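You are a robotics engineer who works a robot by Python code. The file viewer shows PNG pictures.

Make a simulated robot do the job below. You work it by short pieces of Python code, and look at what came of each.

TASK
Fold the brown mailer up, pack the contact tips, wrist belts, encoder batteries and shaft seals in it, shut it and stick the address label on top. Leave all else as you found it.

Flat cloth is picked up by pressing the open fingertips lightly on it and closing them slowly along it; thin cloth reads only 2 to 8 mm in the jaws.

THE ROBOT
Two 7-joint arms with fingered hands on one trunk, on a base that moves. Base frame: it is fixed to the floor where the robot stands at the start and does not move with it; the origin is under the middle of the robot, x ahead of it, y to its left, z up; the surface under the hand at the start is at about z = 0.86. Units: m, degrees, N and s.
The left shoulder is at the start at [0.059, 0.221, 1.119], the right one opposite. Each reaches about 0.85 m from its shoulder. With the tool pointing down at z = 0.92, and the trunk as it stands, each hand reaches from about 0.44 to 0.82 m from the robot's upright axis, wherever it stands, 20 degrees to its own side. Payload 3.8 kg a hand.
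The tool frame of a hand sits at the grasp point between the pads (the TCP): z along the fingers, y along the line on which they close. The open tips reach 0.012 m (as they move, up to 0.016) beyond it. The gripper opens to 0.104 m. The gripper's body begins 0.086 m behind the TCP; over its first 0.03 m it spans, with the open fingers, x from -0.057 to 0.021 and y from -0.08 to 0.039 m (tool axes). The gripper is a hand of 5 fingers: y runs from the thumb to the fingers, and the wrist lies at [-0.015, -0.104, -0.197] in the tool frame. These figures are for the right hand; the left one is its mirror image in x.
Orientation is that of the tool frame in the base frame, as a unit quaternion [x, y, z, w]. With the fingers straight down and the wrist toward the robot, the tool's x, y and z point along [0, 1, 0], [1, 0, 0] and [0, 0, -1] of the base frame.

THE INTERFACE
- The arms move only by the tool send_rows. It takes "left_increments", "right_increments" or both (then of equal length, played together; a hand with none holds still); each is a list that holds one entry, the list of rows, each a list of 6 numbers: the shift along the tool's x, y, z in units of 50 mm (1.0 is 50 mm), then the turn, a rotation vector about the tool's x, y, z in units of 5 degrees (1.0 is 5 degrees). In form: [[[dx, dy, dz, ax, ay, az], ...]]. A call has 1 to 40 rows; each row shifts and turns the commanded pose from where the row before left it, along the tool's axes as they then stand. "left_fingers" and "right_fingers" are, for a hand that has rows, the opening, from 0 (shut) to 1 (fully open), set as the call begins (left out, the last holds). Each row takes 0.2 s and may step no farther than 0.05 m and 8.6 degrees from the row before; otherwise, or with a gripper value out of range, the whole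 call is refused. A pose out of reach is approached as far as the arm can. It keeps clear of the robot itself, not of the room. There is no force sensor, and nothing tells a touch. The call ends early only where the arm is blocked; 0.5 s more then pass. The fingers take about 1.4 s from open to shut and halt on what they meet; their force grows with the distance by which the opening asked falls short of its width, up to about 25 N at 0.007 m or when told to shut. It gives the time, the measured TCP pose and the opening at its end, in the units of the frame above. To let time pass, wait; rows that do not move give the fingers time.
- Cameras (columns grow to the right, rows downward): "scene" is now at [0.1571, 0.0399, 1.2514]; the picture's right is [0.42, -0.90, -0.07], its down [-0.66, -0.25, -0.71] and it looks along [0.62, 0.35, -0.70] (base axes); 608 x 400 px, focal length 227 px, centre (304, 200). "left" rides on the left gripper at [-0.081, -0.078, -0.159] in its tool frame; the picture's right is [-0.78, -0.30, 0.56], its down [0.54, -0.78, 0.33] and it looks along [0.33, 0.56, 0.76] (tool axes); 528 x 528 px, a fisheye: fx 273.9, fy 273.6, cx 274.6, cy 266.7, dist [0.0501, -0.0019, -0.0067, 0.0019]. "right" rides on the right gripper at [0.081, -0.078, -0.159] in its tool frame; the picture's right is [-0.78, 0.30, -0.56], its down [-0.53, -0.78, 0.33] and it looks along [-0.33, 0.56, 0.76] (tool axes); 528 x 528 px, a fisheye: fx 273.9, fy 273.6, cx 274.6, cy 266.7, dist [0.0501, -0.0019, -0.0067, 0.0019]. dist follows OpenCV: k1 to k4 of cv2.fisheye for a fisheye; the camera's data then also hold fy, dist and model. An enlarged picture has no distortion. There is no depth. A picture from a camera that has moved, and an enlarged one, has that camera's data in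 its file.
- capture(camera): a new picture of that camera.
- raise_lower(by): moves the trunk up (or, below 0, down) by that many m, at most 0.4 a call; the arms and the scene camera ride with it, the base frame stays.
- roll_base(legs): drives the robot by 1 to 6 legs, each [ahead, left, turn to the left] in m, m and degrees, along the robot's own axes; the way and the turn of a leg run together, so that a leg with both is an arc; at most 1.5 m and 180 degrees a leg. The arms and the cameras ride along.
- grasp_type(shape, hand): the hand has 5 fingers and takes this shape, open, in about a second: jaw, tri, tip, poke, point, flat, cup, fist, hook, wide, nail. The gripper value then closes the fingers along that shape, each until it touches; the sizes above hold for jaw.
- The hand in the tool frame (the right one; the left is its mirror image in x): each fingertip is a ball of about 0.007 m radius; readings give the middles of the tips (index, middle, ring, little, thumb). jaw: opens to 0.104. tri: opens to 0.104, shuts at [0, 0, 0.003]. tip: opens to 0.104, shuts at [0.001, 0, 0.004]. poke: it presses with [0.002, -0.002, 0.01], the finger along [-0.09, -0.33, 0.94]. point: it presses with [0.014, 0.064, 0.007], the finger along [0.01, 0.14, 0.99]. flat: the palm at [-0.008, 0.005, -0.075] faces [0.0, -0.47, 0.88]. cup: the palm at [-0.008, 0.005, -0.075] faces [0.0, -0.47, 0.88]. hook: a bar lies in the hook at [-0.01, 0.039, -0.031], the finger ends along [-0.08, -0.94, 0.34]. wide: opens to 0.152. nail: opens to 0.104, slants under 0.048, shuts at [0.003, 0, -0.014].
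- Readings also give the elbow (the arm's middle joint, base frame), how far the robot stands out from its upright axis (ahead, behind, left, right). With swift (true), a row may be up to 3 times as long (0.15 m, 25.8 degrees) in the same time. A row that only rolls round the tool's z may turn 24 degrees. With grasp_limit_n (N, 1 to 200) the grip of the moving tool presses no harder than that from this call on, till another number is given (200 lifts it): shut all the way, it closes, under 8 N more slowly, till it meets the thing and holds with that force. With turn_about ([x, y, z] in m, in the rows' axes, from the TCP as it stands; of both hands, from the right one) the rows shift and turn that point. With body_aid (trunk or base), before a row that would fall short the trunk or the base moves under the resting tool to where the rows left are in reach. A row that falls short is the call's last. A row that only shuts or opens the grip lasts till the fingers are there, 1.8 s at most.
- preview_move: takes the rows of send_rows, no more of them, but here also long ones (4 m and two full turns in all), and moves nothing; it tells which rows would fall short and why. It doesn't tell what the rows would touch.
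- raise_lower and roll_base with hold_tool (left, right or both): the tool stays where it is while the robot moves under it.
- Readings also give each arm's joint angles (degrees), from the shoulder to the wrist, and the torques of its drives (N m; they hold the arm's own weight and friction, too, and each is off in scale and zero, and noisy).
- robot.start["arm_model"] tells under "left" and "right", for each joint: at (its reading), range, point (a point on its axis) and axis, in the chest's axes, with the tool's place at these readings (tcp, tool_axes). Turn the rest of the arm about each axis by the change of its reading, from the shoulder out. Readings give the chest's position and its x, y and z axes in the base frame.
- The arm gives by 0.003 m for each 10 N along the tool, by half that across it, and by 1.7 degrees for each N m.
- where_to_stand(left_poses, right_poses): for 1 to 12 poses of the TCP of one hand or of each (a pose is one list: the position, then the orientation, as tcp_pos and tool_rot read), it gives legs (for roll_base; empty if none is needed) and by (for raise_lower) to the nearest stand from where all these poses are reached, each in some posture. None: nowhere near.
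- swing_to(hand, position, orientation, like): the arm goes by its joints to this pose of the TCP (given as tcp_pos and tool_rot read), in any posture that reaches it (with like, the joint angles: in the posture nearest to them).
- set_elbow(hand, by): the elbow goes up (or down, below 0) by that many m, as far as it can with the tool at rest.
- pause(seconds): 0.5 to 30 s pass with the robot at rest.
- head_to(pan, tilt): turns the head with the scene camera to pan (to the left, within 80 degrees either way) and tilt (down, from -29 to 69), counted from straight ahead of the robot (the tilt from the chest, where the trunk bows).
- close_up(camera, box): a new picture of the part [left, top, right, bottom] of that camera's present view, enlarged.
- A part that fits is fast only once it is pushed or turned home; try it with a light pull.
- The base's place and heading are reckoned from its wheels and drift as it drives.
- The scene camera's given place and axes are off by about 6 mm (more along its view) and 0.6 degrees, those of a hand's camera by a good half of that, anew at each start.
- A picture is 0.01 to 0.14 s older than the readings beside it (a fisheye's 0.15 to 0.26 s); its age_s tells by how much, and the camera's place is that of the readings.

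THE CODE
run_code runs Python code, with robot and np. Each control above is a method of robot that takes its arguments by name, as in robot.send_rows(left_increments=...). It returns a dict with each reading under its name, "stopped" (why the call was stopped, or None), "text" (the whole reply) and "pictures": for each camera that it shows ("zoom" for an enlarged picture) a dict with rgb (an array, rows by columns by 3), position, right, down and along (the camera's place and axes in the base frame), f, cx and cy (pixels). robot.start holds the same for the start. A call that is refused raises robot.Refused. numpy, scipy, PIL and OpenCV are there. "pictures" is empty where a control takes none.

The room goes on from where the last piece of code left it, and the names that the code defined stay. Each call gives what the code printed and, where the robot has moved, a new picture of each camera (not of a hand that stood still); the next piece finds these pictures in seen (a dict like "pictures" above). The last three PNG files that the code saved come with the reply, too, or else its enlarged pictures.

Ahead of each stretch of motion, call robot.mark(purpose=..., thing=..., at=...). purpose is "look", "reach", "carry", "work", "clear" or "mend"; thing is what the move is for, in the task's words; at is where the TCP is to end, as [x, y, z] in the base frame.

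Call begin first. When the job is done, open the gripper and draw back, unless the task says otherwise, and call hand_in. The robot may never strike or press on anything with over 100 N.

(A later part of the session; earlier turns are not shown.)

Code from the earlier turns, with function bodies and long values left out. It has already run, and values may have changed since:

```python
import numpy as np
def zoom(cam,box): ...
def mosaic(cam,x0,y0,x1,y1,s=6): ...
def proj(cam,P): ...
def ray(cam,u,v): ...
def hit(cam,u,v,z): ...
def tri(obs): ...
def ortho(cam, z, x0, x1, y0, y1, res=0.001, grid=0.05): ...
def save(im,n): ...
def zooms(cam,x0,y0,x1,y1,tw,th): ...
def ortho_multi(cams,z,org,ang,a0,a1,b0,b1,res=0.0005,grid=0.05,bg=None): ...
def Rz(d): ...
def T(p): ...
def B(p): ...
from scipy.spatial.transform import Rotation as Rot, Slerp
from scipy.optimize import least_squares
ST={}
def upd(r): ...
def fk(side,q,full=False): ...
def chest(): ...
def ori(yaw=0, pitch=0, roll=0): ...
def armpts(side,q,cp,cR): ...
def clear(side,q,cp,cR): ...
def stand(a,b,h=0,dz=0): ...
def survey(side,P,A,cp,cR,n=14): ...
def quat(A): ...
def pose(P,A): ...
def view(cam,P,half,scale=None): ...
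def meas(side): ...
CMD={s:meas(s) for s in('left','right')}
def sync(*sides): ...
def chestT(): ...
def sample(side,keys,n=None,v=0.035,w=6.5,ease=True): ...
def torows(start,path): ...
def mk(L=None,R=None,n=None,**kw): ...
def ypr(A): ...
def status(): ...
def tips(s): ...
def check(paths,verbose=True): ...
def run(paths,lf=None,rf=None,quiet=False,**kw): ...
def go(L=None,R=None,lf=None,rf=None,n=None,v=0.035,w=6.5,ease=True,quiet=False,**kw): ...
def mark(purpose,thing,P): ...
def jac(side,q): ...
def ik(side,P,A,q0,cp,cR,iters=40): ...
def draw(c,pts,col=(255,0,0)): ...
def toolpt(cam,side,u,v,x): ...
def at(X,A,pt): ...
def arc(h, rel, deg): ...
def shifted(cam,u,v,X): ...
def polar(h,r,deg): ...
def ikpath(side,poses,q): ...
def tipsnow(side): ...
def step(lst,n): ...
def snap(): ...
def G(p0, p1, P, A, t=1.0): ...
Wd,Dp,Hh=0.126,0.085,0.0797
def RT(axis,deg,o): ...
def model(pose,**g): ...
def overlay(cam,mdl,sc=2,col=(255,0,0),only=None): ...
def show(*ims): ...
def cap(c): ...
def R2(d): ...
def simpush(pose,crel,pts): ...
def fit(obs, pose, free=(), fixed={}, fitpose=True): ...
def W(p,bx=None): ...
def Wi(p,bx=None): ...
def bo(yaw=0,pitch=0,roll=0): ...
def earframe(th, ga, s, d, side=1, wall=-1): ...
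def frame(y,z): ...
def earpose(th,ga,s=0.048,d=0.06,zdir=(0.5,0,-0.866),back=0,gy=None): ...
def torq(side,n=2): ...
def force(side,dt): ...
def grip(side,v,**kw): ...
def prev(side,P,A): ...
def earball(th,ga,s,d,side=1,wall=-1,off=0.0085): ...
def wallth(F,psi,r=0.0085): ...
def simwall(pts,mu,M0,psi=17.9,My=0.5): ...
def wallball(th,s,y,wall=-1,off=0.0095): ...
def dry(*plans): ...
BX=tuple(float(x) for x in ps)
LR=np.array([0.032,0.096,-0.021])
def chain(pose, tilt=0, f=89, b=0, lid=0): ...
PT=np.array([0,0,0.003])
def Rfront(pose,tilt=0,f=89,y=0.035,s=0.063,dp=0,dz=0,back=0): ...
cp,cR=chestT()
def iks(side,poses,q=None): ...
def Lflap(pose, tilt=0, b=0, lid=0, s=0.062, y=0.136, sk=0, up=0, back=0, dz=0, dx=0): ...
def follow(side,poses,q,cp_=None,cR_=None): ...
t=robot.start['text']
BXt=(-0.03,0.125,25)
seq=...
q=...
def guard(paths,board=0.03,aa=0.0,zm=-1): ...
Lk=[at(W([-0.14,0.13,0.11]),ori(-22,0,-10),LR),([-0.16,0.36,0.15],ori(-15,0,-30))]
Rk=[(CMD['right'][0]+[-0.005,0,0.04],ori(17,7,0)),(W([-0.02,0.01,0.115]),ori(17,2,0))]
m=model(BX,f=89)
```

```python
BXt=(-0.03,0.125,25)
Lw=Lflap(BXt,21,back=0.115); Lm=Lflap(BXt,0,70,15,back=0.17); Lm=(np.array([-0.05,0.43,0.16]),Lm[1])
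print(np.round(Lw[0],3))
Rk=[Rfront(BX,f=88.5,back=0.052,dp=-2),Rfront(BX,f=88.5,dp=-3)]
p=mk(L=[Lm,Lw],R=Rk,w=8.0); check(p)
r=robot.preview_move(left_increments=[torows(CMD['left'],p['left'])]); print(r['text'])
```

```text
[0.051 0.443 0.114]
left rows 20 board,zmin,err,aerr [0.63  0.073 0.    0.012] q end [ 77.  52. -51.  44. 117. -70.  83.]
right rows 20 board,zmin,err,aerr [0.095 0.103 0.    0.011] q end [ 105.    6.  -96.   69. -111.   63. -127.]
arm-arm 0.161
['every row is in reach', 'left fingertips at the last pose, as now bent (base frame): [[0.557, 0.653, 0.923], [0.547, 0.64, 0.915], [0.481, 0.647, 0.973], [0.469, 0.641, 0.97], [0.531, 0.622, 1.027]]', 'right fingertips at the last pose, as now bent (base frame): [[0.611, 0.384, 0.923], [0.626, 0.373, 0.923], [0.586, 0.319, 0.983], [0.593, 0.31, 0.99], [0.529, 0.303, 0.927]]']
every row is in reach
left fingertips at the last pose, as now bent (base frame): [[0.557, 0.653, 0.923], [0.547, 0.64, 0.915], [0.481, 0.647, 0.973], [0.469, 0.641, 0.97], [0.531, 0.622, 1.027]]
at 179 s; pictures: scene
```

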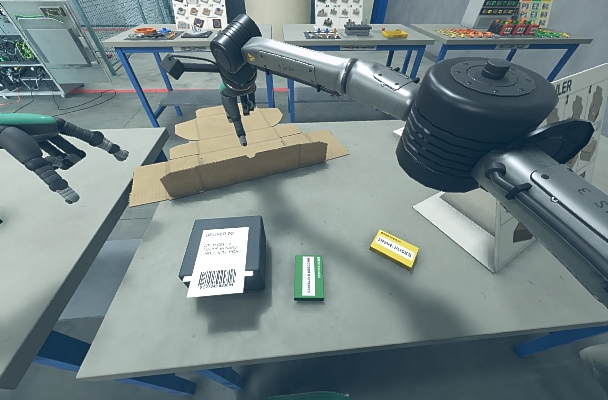

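```python
mark('reach','brown mailer: front wall',Rk[-1][0])
run(guard(mk(L=[Lm],R=Rk,n=11)),rf=0.45,lf=0.55,quiet=True)
grip('right',0.0); status()
print(np.round([Wi(x) for x in tips('right')],3))
m=model(BX,f=89)
show(overlay(cap('scene'),m),overlay(cap('right'),m))
```

```text
rows 11 board 0.095 arm-arm 0.157 zmin 0.101 ikerr 0.0001 every row is in reach
left tri p [-0.0494  0.4306  0.1622] ypr [115.4 -90.7 -85.2] err mm [0.6 0.6 2.2] deg 0.3 gap 0.058 q [4.2, 72.6, 3.3, 94.9, 158.0, -24.1, 7.6] elb [-0.56   0.561  0.171]
right tri p [-0.0279  0.1609  0.0671] ypr [17.3 -1.7 -0.2] err mm [-0.5  1.8 -0.4] deg 0.3 gap 0.0 q [105.4, 5.2, -96.4, 69.0, -110.5, 62.9, -127.1] elb [-0.295 -0.16   0.284]
[[-0.083  0.046  0.062]
 [-0.083  0.03   0.063]
 [-0.092  0.012  0.125]
 [-0.092  0.001  0.132]
 [-0.094  0.037  0.065]]
at 185 s; pictures: scene, right, left, v068.png, v069.png
```

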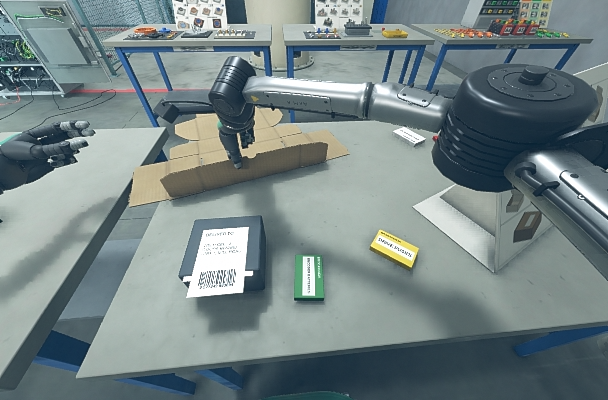

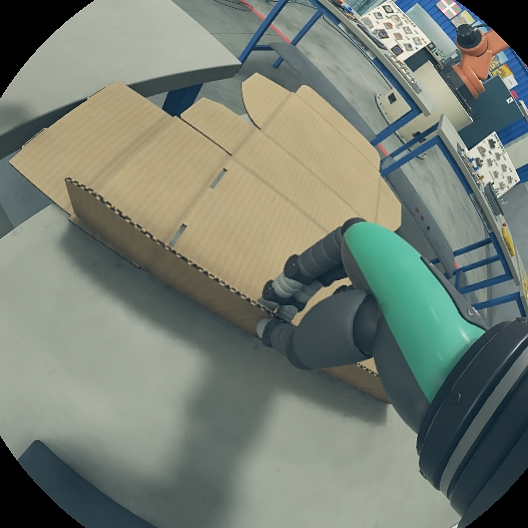

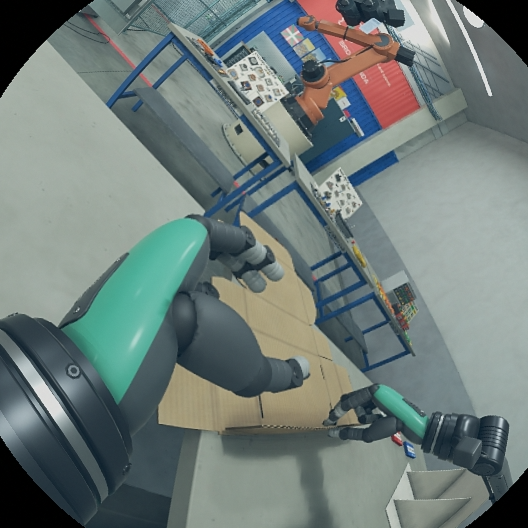

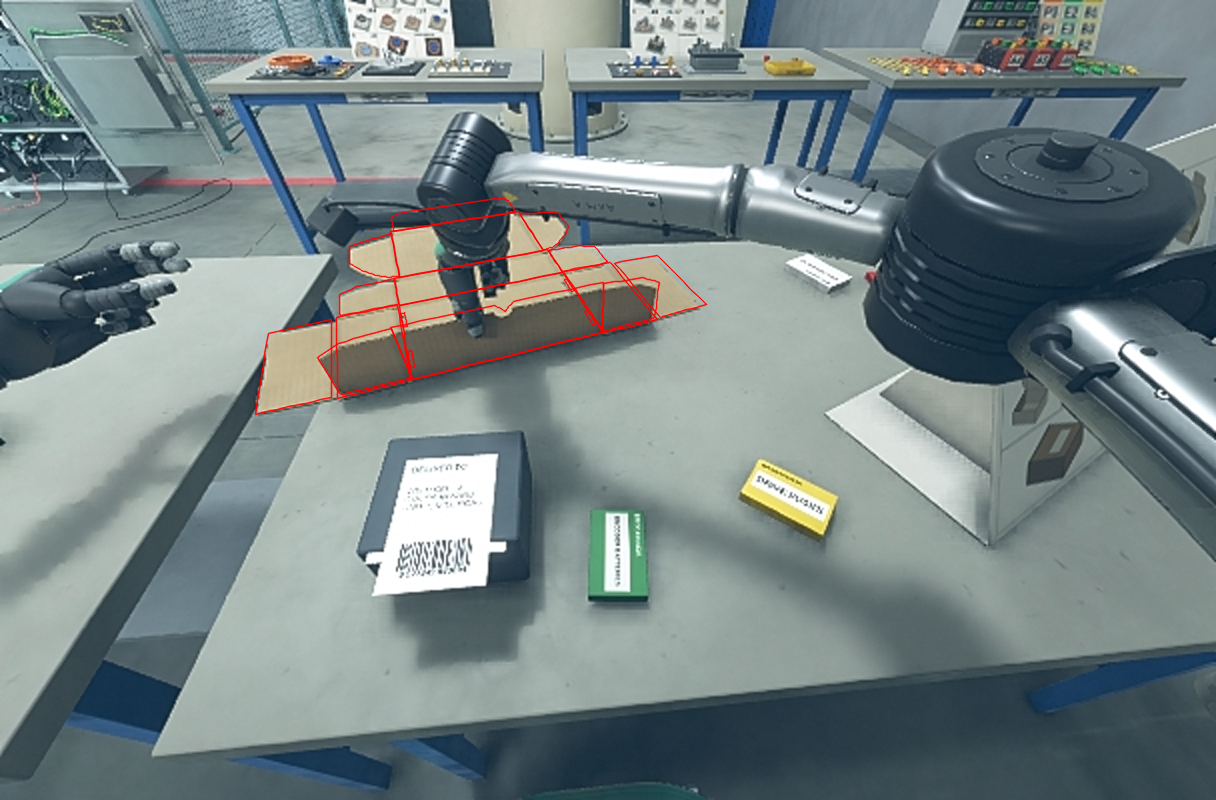

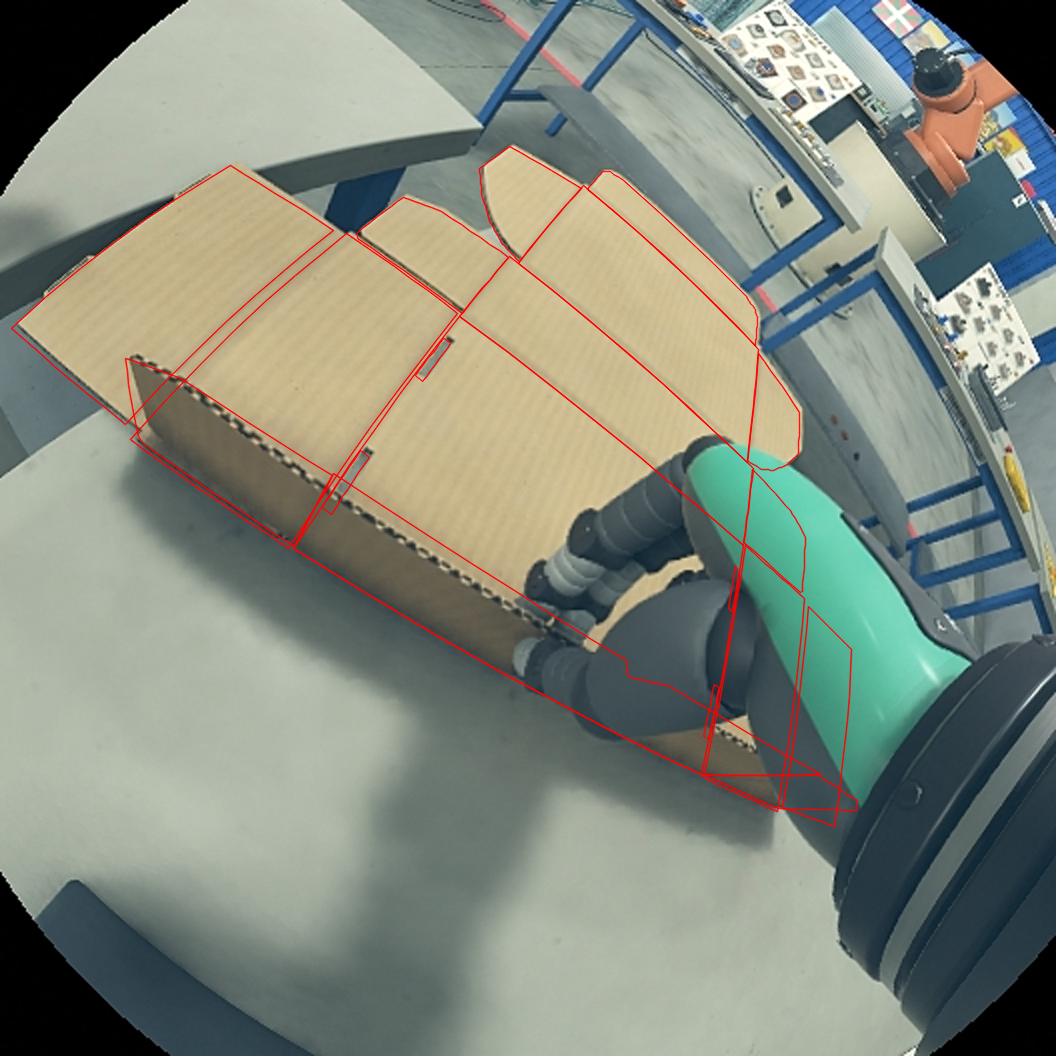

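```python
Rk=[Rfront(BXt,0,86,dp=-3,dz=0.001),Rfront(BXt,8,80,dp=-6,dz=-0.003),Rfront(BXt,21,80,dp=-11,dz=-0.003)]
p=guard(mk(L=[Lw],R=Rk,n=14))
mark('carry','brown mailer: draw the blank closer and tip its lid end up',Rk[-1][0])
run(p)
BX=BXt
def tiltm(m,pose,tilt):
    O=W([-Dp,0,0],pose); ax=Rz(pose[2])@[0,-1,0]; R_=Rot.from_rotvec(np.radians(tilt)*ax).as_matrix()
    return {k:(v-O)@R_.T+O for k,v in m.items()}
m=tiltm(model(BX,f=80,b=-3,lid=-1),BX,21)
show(overlay(cap('scene'),m),overlay(cap('right'),m),overlay(cap('left'),m))
```

```text
rows 14 board 0.073 arm-arm 0.227 zmin 0.073 ikerr 0.0001 every row is in reach
left tri p [0.0495 0.4428 0.1159] ypr [114.8 -90.  -20.9] err mm [-1.4 -0.1  2.1] deg 0.2 gap 0.058 q [74.9, 51.1, -45.3, 43.6, 113.0, -72.1, 83.7] elb [-0.389  0.495  0.194]
right tri p [-0.1524  0.1078  0.059 ] ypr [25.2 20.6  0. ] err mm [-0.2  1.1  3.7] deg 0.6 gap 0.0 q [102.9, 33.4, -102.3, 123.6, -152.5, 62.9, -95.0] elb [-0.33  -0.299  0.268]
at 188 s; pictures: scene, right, left, v070.png, v071.png, v072.png
```

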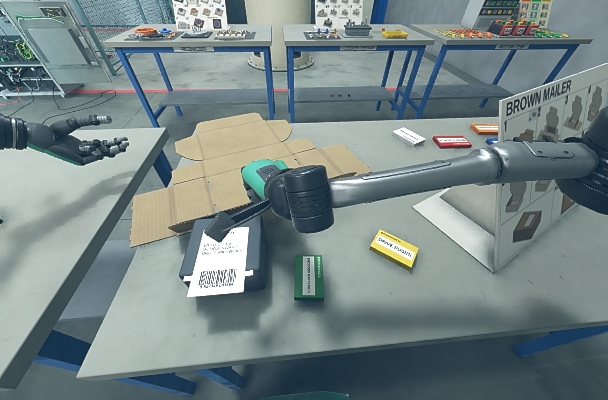

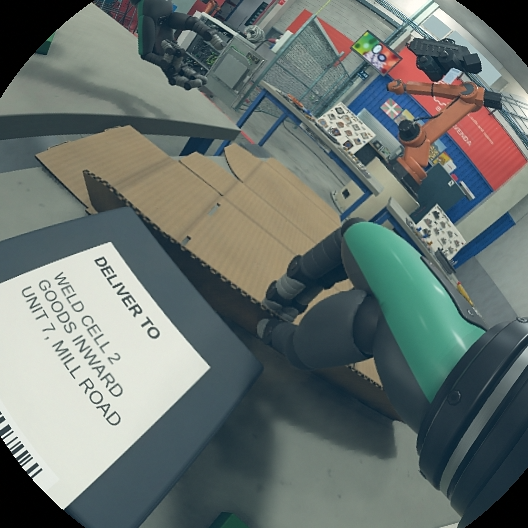

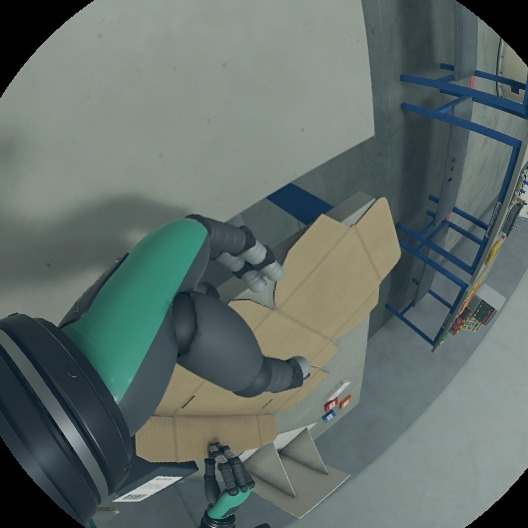

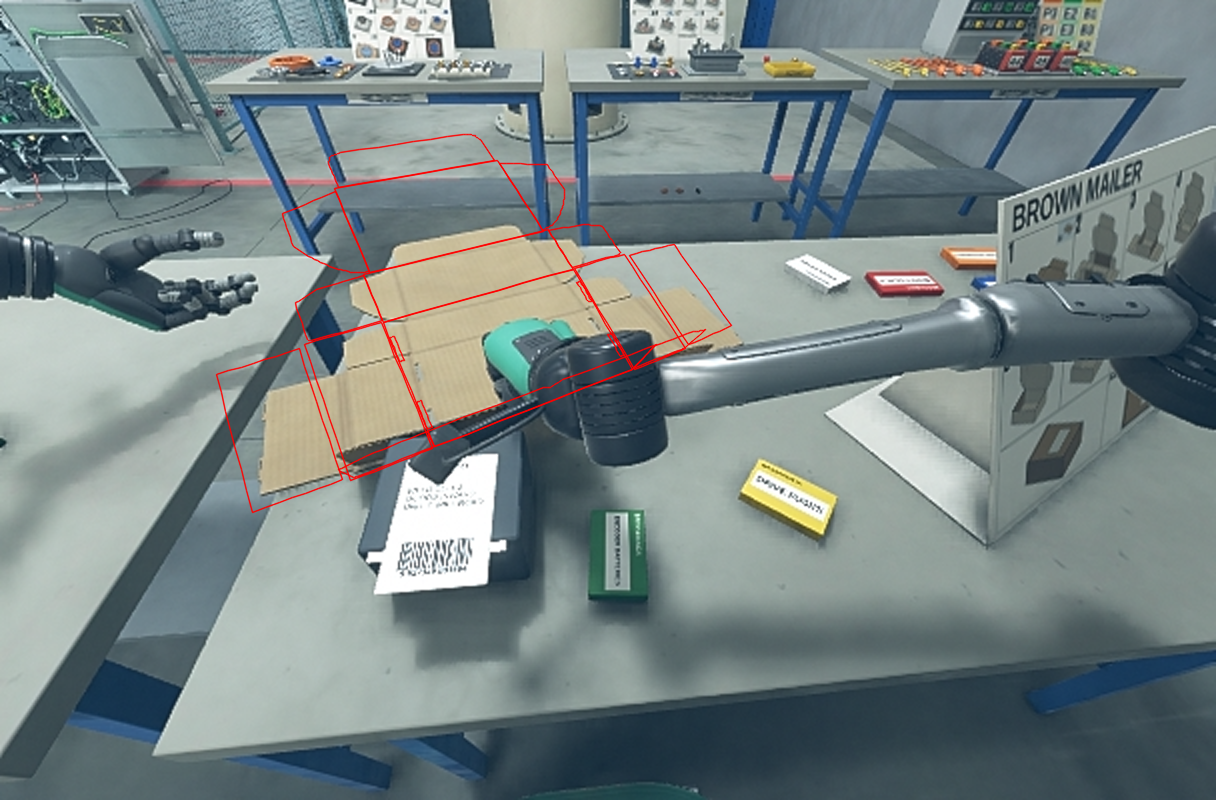

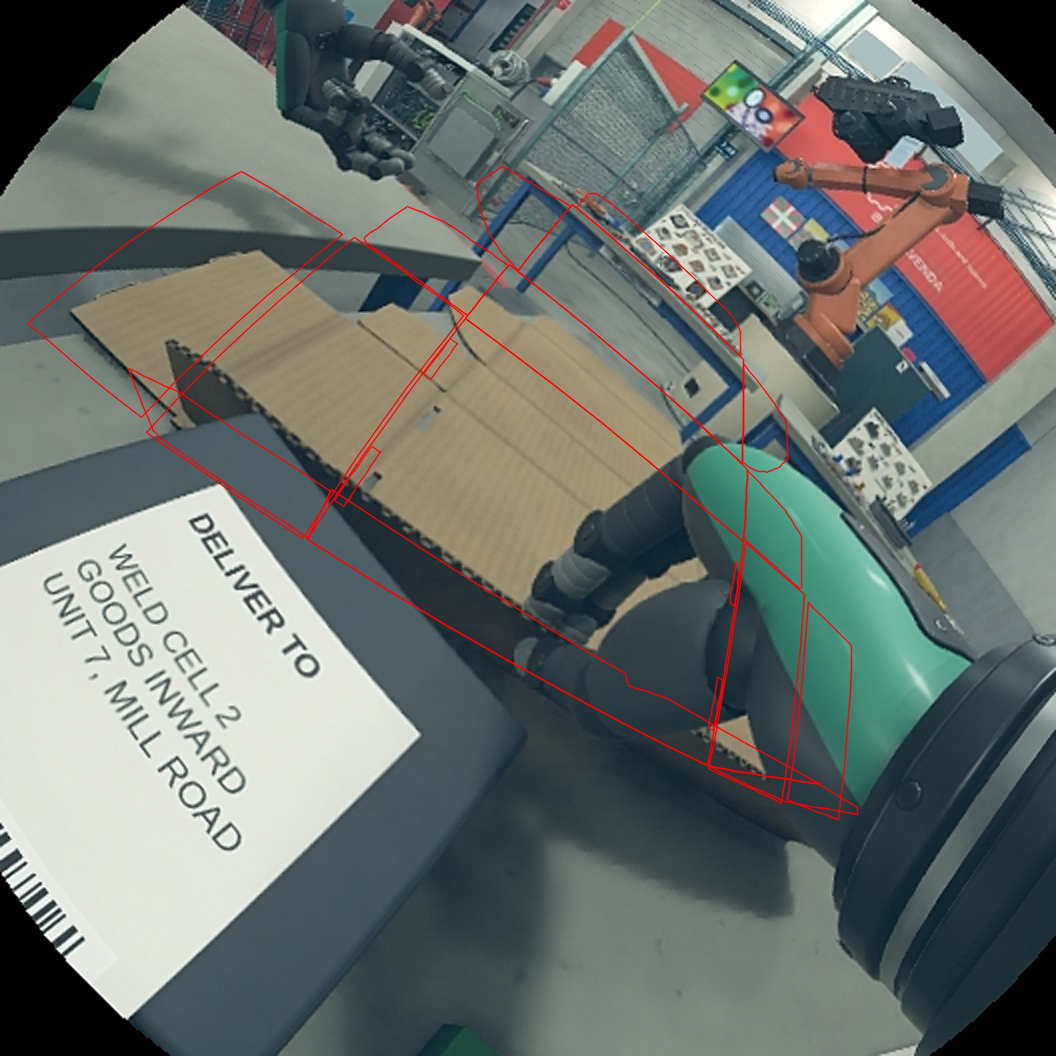

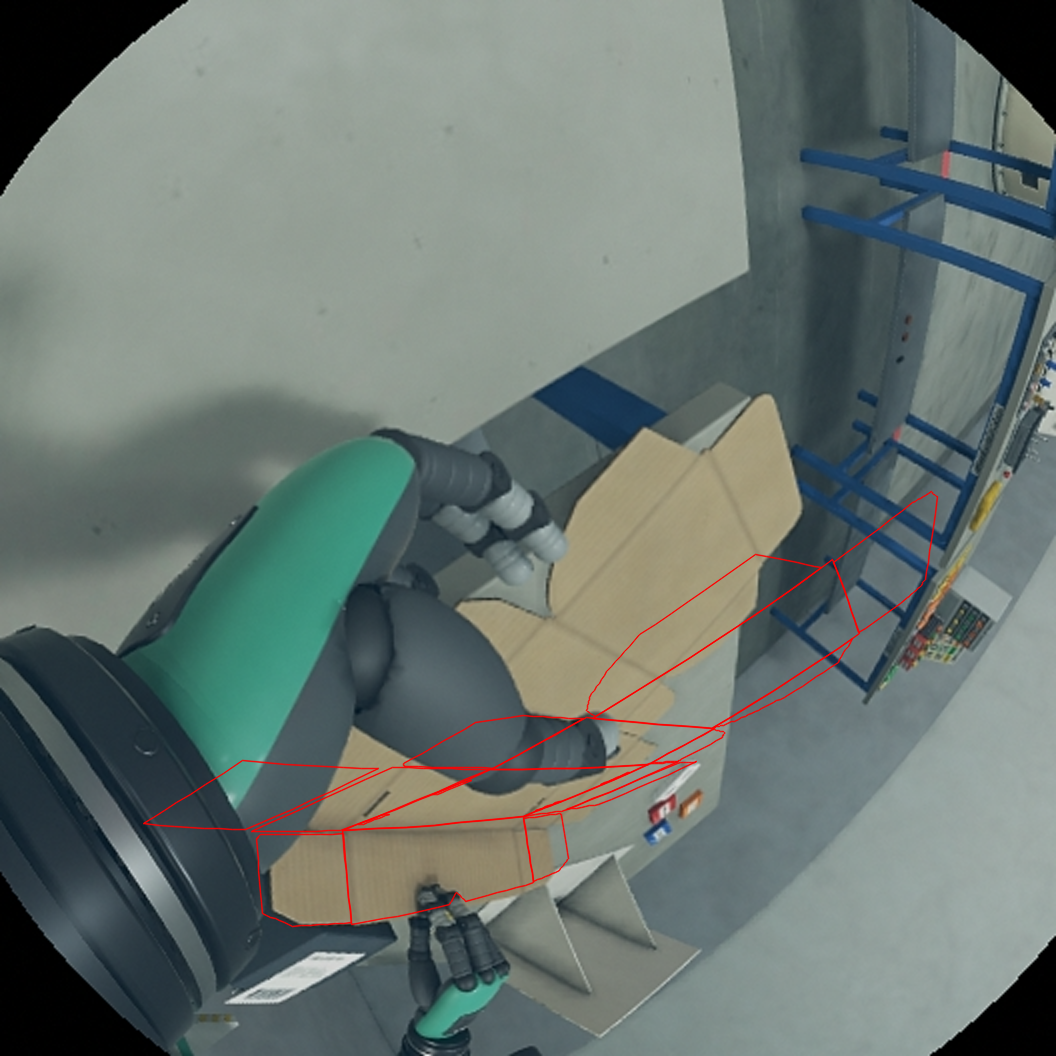

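```python
cr=cap('right'); cl=cap('left')
obs=[(cr,'iL',1,72/2,312/2),(cr,'iL',2,259/2,250/2),(cr,'lid',1,483/2,365/2),(cl,'lid',1,551/2,616/2),(cl,'lid',2,703/2,453/2),(cl,'dL',5,644/2,428/2),(cr,'efL',3,168/2,343/2)]
ps,g=fit(obs,BX,{'f':62})
m=model(ps,**g)
show(overlay(cr,m),overlay(cl,m))
```

```text
pose [-0.0356  0.1118 19.1066] {'f': 65.7} res mm [4.  5.5 4.5 3.7 5.4 2.3 2.1]
at 188 s; pictures: v073.png, v074.png
```

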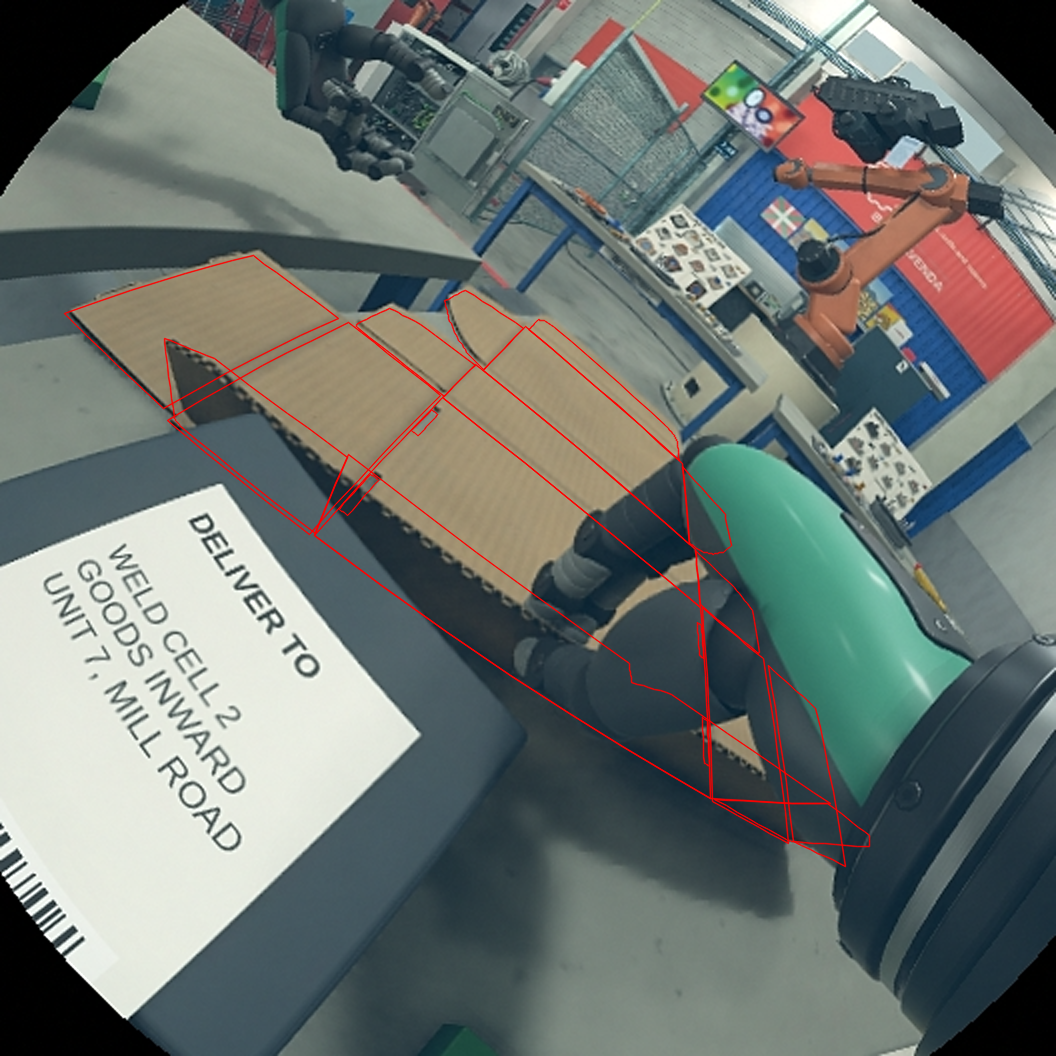

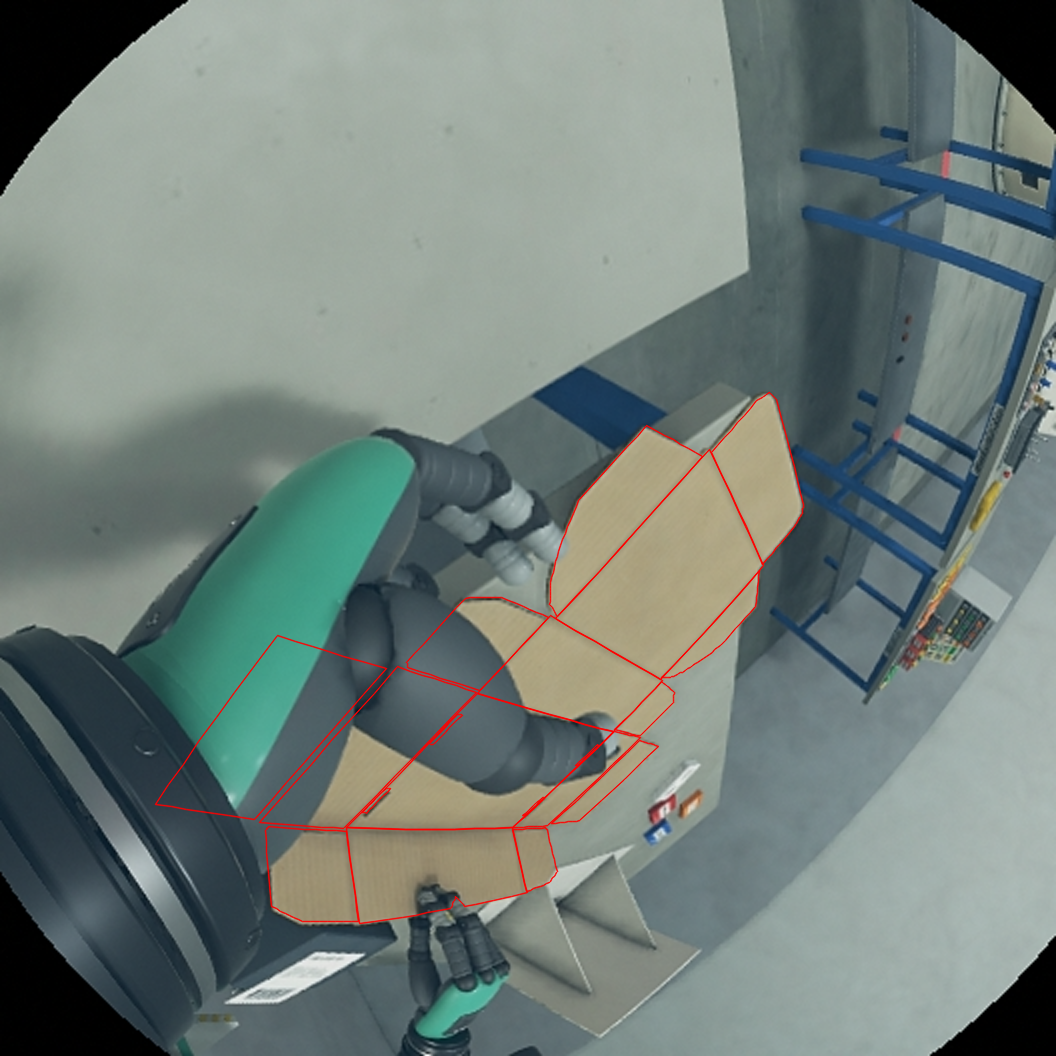

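```python
BX=(-0.0356,0.1118,19.1)
k1=Rfront((BX[0],BX[1],22),0,80,dp=-3,dz=0.002); k2=(k1[0]+[-0.003,-0.003,0.035],ori(23,-3,0))
mark('carry','brown mailer: lift the blank by its front wall',k2[0])
run(guard(mk(R=[k1,k2],n=6)))
def model6(ps,**g):
    m=model((0,0,0),**g); R_=Rz(ps[3])@Rot.from_euler('y',-ps[4],degrees=True).as_matrix()@Rot.from_euler('x',ps[5],degrees=True).as_matrix()
    return {k:v@R_.T+np.array(ps[:3]) for k,v in m.items()}
def fit6(obs,ps,free={},fixed={}):
    names=list(free); x0=list(ps)+[free[k] for k in names]
    def f(x):
        m_=model6(x[:6],**dict(fixed,**dict(zip(names,x[6:])))); out=[]
        for cam,n,i,u,v in obs:
            X=B(m_[n][i])-cam['position']; d=ray(cam,u,v); out.append(X-d*(X@d))
        return np.r_[np.concatenate(out)*1000,0.02*(x[6:]-np.array(x0[6:]))]
    s=least_squares(f,x0,x_scale=[0.01]*3+[3]*3+[5]*len(names)); g=dict(fixed,**dict(zip(names,s.x[6:])))
    print('pose',np.round(s.x[:6],4),{k:round(float(v),1) for k,v in g.items()},'res',np.round(np.linalg.norm(s.fun[:3*len(obs)].reshape(-1,3),axis=1),1))
    return s.x[:6],g
cr=cap('right'); cl=cap('left')
m=model6((BX[0]-0.01,BX[1]-0.003,0.028,19.5,-4.5,0),f=88)
show(overlay(cr,m),overlay(cl,m))
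```

```text
rows 6 board 0.076 arm-arm 0.238 zmin 0.085 ikerr 0.0 every row is in reach
left tri p [0.0504 0.4437 0.1143] ypr [114.7 -89.9 -21. ] err mm [-0.4  0.8  0.5] deg 0.2 gap 0.058 q [74.8, 51.2, -45.2, 43.7, 113.0, -72.0, 83.7] elb [-0.389  0.495  0.194]
right tri p [-0.1395  0.1047  0.1034] ypr [23.  -2.9 -0.1] err mm [ 1.5 -0.5 -0.1] deg 0.1 gap 0.0 q [111.3, 25.2, -94.2, 104.7, -109.4, 69.7, -118.8] elb [-0.317 -0.258  0.312]
at 190 s; pictures: scene, right, v075.png, v076.png
```

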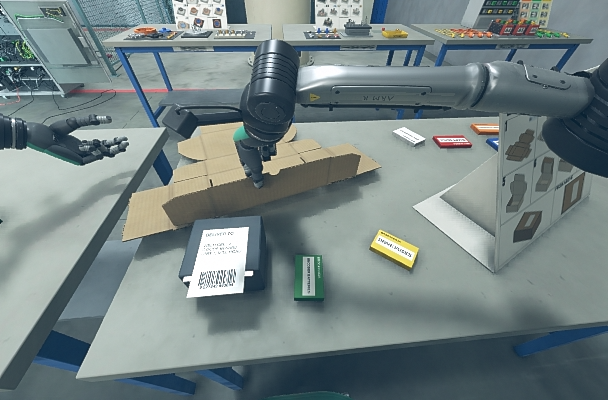

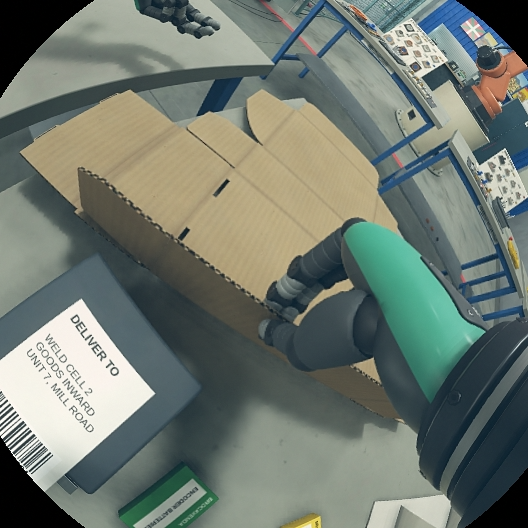

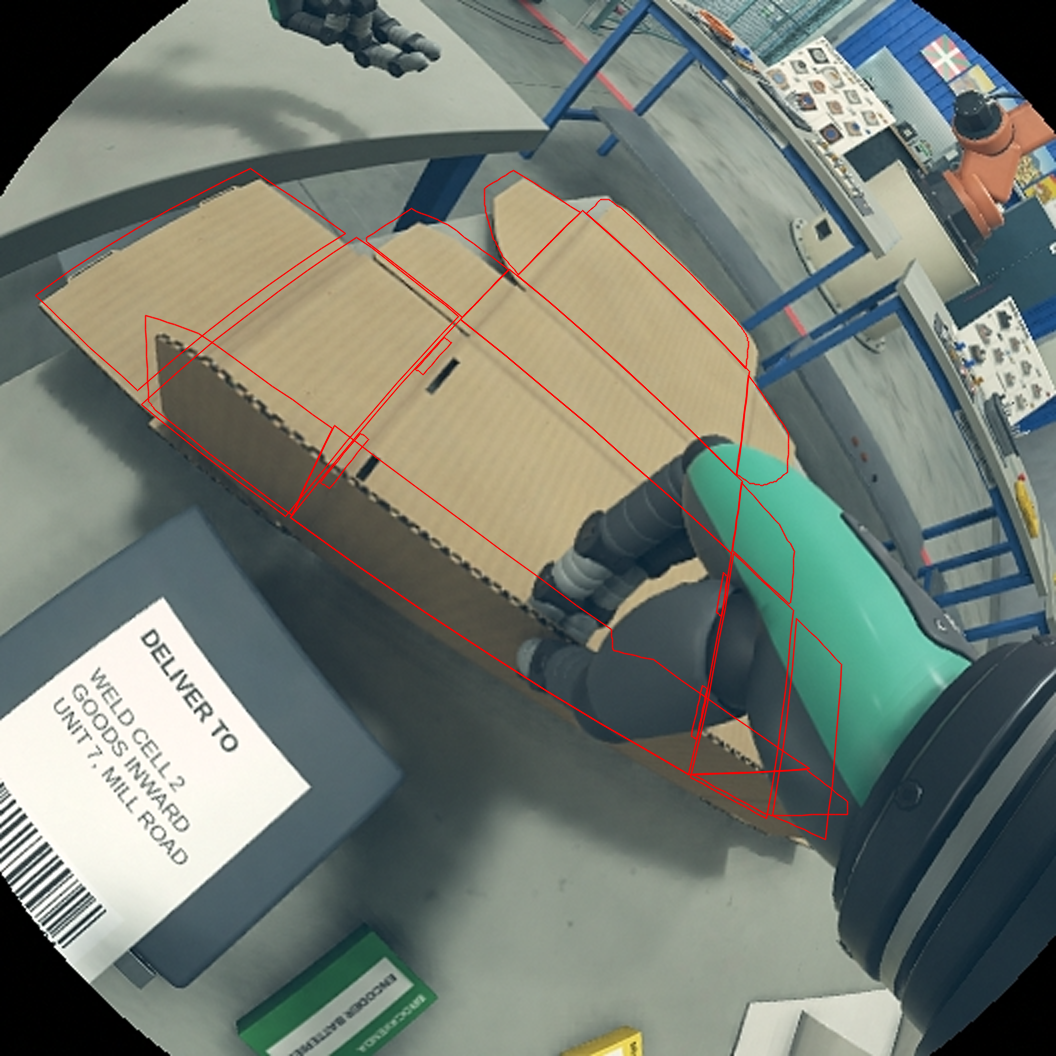

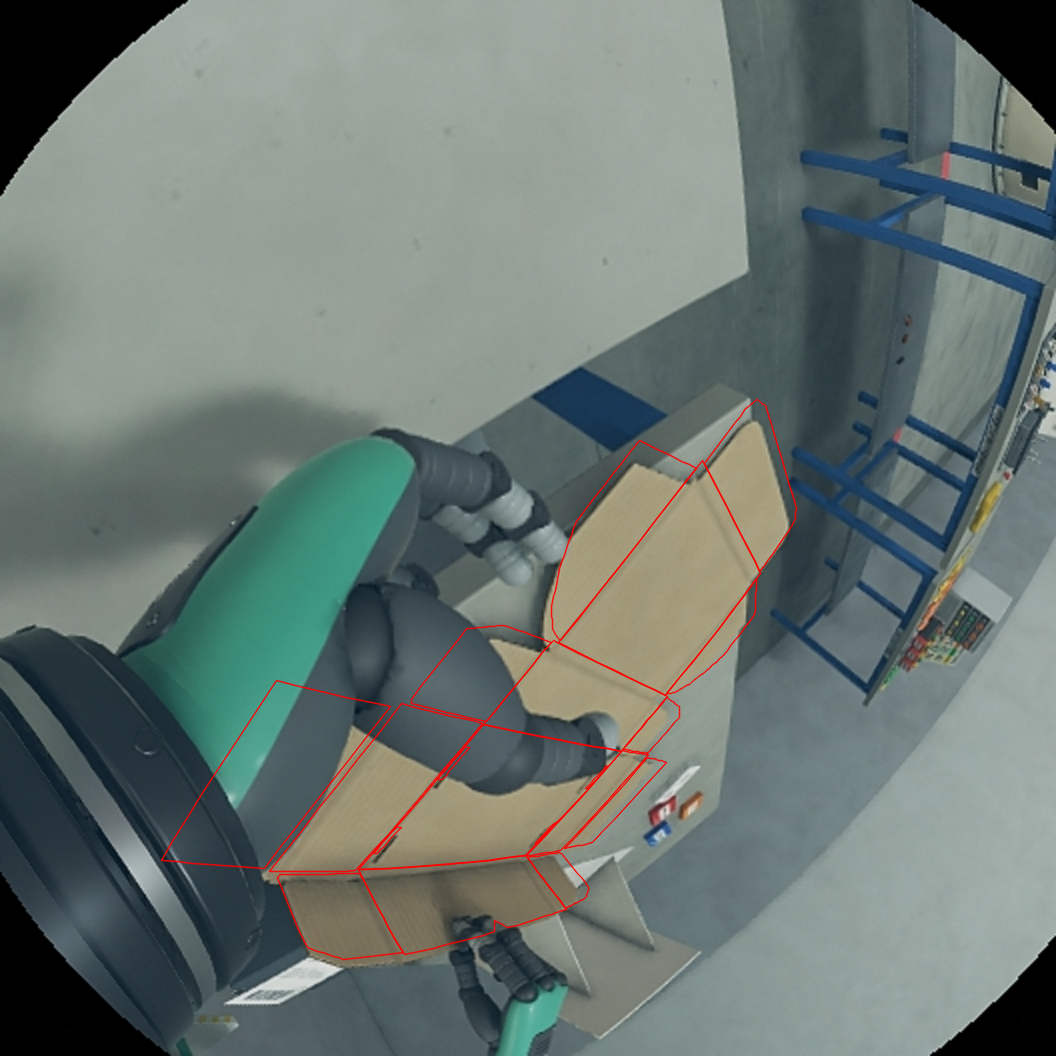

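```python
def R6(ps): return Rz(ps[3])@Rot.from_euler('y',-ps[4],degrees=True).as_matrix()@Rot.from_euler('x',ps[5],degrees=True).as_matrix()
def rot2(t): t=np.radians(t); return np.array([np.cos(t),0,np.sin(t)]),np.array([-np.sin(t),0,np.cos(t)])
def Lflap6(ps,b=0,lid=0,s=0.062,y=0.136,sk=0,up=0,back=0,off=(0,0,0)):
    R_=R6(ps); eb,_=rot2(b); e,n=rot2(b+lid); ey=np.array([0,1.,0])
    X=np.array([Dp,0,0.0015])+0.0815*eb+s*e+y*ey+np.array(off)
    z=-ey*np.cos(np.radians(sk))+e*np.sin(np.radians(sk)); u=np.radians(up)
    return at(R_@X+np.array(ps[:3]),R_@frame(-n*np.cos(u)+z*np.sin(u),z*np.cos(u)+n*np.sin(u)),PT+[0,0,back])
def Rfront6(ps,f=88,y=0.037,s=0.064,dp=0):
    R_=R6(ps); e,n=rot2(180-f); X=np.array([-Dp,y,0.0015])+s*e
    return at(R_@X+np.array(ps[:3]),R_@ori(0,90-f+dp,0),PT)
pin=np.array([-0.205,0.055,0.27]); ps=np.array([0,0,0,23,-27,0.]); ps[:3]=pin-R6(ps)@[-0.0865,0.037,0.064]
print(ps, model6(ps,b=3,lid=3)['t'][3])
Rk=[((CMD['right'][0]+[-0.012,-0.01,0.07]),ori(24,-11,0)),Rfront6(ps,dp=0)]
for sk,up in((0,-12),(12,-12)):
    Lp=Lflap6(ps,3,3,sk=sk,up=up,back=0.115); Lg=Lflap6(ps,3,3,sk=sk,up=up); iks('left',[Lp,Lg])
Lp=Lflap6(ps,3,3,sk=10,up=-12,back=0.115)
p=guard(mk(L=[Lp],R=Rk,n=10))
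mark('carry','brown mailer: lift the blank by its front wall',Rk[-1][0])
run(p,lf=0.45)
cr=cap('right'); cl=cap('left'); cs=cap('scene')
m=model6(ps,f=88,b=3,lid=3)
show(overlay(cr,m),overlay(cl,m))
```

```text
[ -0.1463   0.0397   0.1737  23.     -27.       0.    ] [0.1522 0.2827 0.021 ]
left [-0.044  0.356  0.104] [113. -78.  21.] q [ 77.  55. -54.  61. 116. -95. 127.] err 0.0 0.0 clr [0.63  0.089]
left [-0.008  0.249  0.082] [113. -78.  21.] q [ 77.  44. -57.  62. 112. -86. 135.] err 0.0 0.0 clr [0.568 0.067]
left [-0.064  0.345  0.113] [126. -73.  20.] q [ 73.  66. -53.  82. 115. -83. 146.] err 0.0 0.0 clr [0.63  0.103]
left [-0.009  0.249  0.082] [126. -73.  20.] q [ 76.  49. -57.  74. 107. -78. 151.] err 0.0 0.01 clr [0.554 0.072]
rows 10 board 0.091 arm-arm 0.271 zmin 0.075 ikerr 0.0 every row is in reach
left tri p [-0.0619  0.3488  0.1129] ypr [123.9 -74.2  20.5] err mm [-1.1  1.6  1.7] deg 0.3 gap 0.0463 q [71.8, 64.7, -50.7, 79.8, 115.0, -85.7, 143.5] elb [-0.445  0.535  0.207]
right tri p [-0.2044  0.0566  0.275 ] ypr [ 23.  -25.   -0.1] err mm [-0.6  1.1  0.6] deg 0.1 gap 0.0 q [125.5, 21.7, -81.3, 87.4, -75.0, 99.9, -134.4] elb [-0.336 -0.242  0.385]
at 192 s; pictures: scene, right, left, v077.png, v078.png
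```

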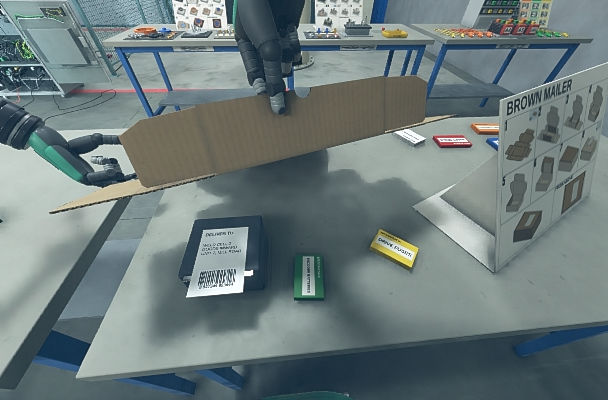

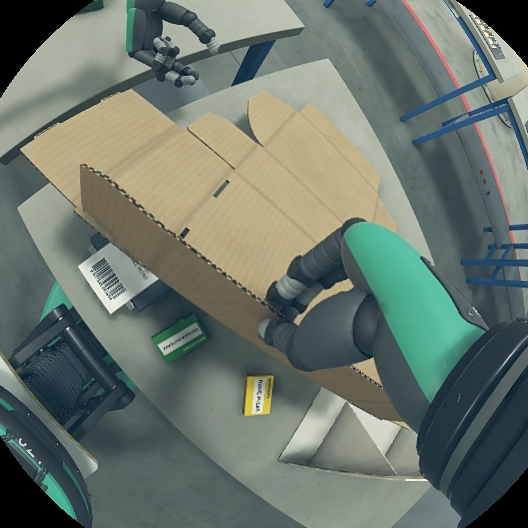

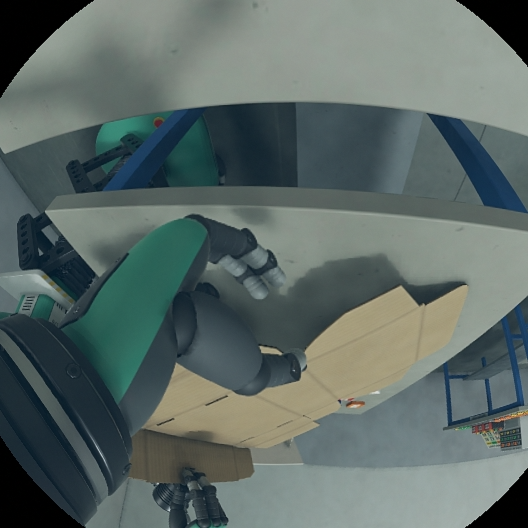

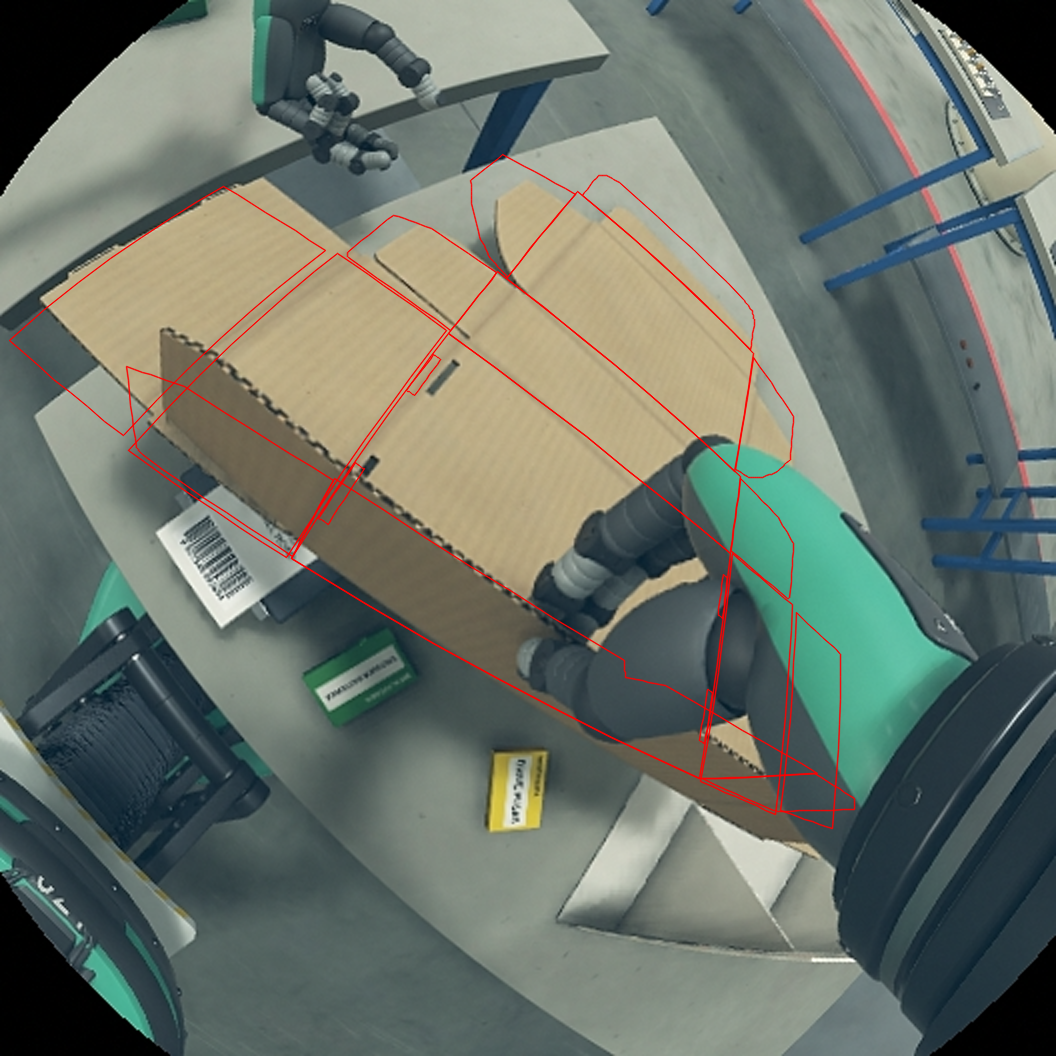

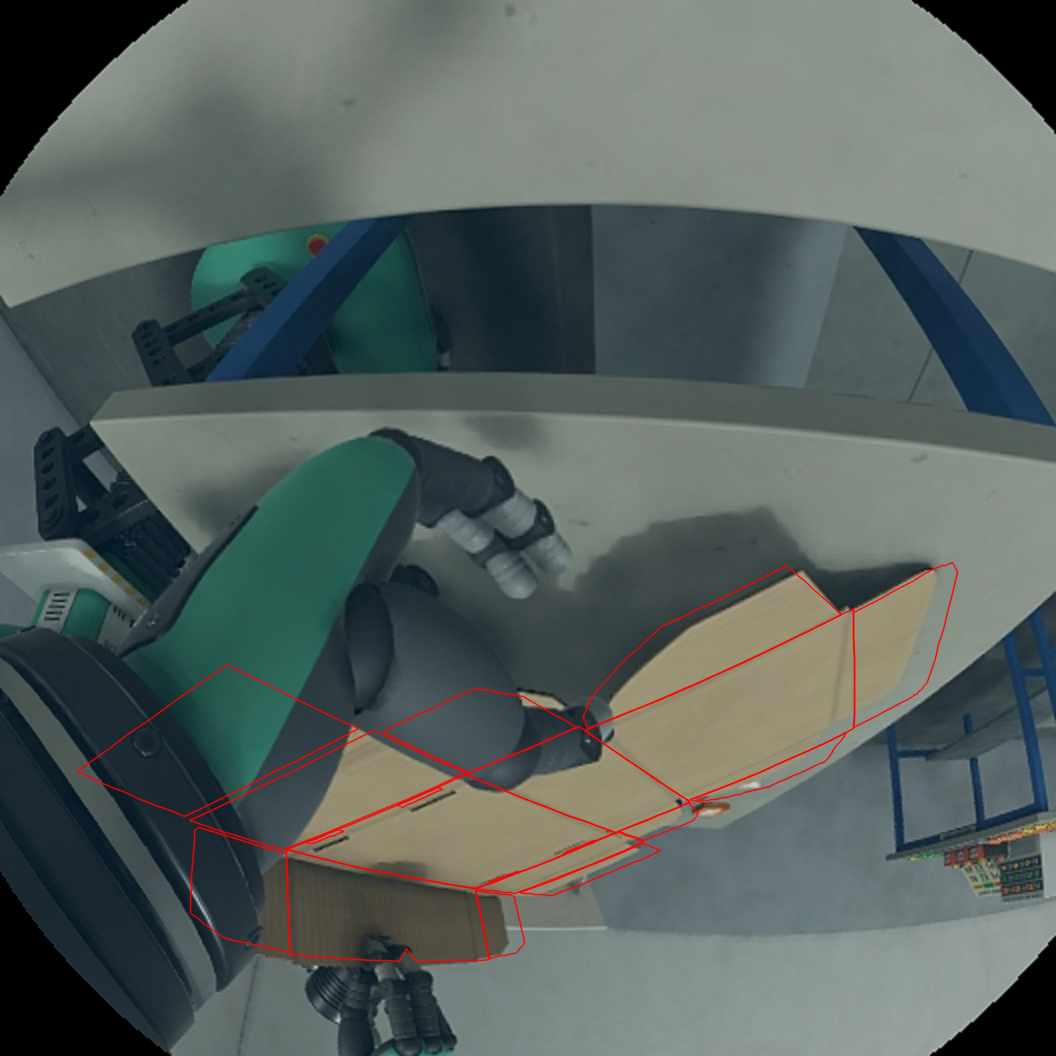

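```python
o2=lambda c,L:[(c,n,i,u/2,v/2) for n,i,u,v in L]
obs=o2(cr,[('iL',1,42,300),('iL',2,265,180),('ebL',1,376,256),('base',2,468,338),('lid',1,522,289),('dL',5,528,181),('dL',4,498,199),('efL',3,163,330),('slotL1',1,459,365)])+o2(cl,[('dL',5,802,571),('dL',4,690,628),('lid',2,845,610),('slotL1',0,412,810),('slotL1',1,455,795),('slotL0',0,315,852),('slotL0',1,348,841),('lid',0,678,803)])
ps,g=fit6(obs,ps,{'f':88,'b':1,'lid':1,'oL':0,'dL':0})
m=model6(ps,**g)
Lg=Lflap6(ps,g['b'],g['lid'],sk=8,up=-12); print(np.round(Lg[0],3)); iks('left',[Lg])
print('R pinch rel',np.round(R6(ps).T@(meas('right')[0]+meas('right')[1]@PT-ps[:3]),3))
show(overlay(cr,m),overlay(cl,m))
```

```text
pose [ -0.1479   0.0342   0.1773  17.834  -28.6863  -0.9722] {'f': 88.9, 'b': 2.2, 'lid': 0.8, 'oL': -0.6, 'dL': 0.9} res [3.1 4.  0.5 0.8 4.8 1.4 1.2 3.2 1.6 0.8 1.2 0.3 2.5 2.3 1.8 3.9 1.8]
[0.003 0.229 0.073]
left [0.003 0.229 0.073] [117. -75.  26.] q [ 79.  39. -56.  57. 109. -88. 140.] err 0.0 0.0 clr [0.55  0.062]
R pinch rel [-0.088  0.038  0.061]
at 192 s; pictures: v079.png, v080.png
```

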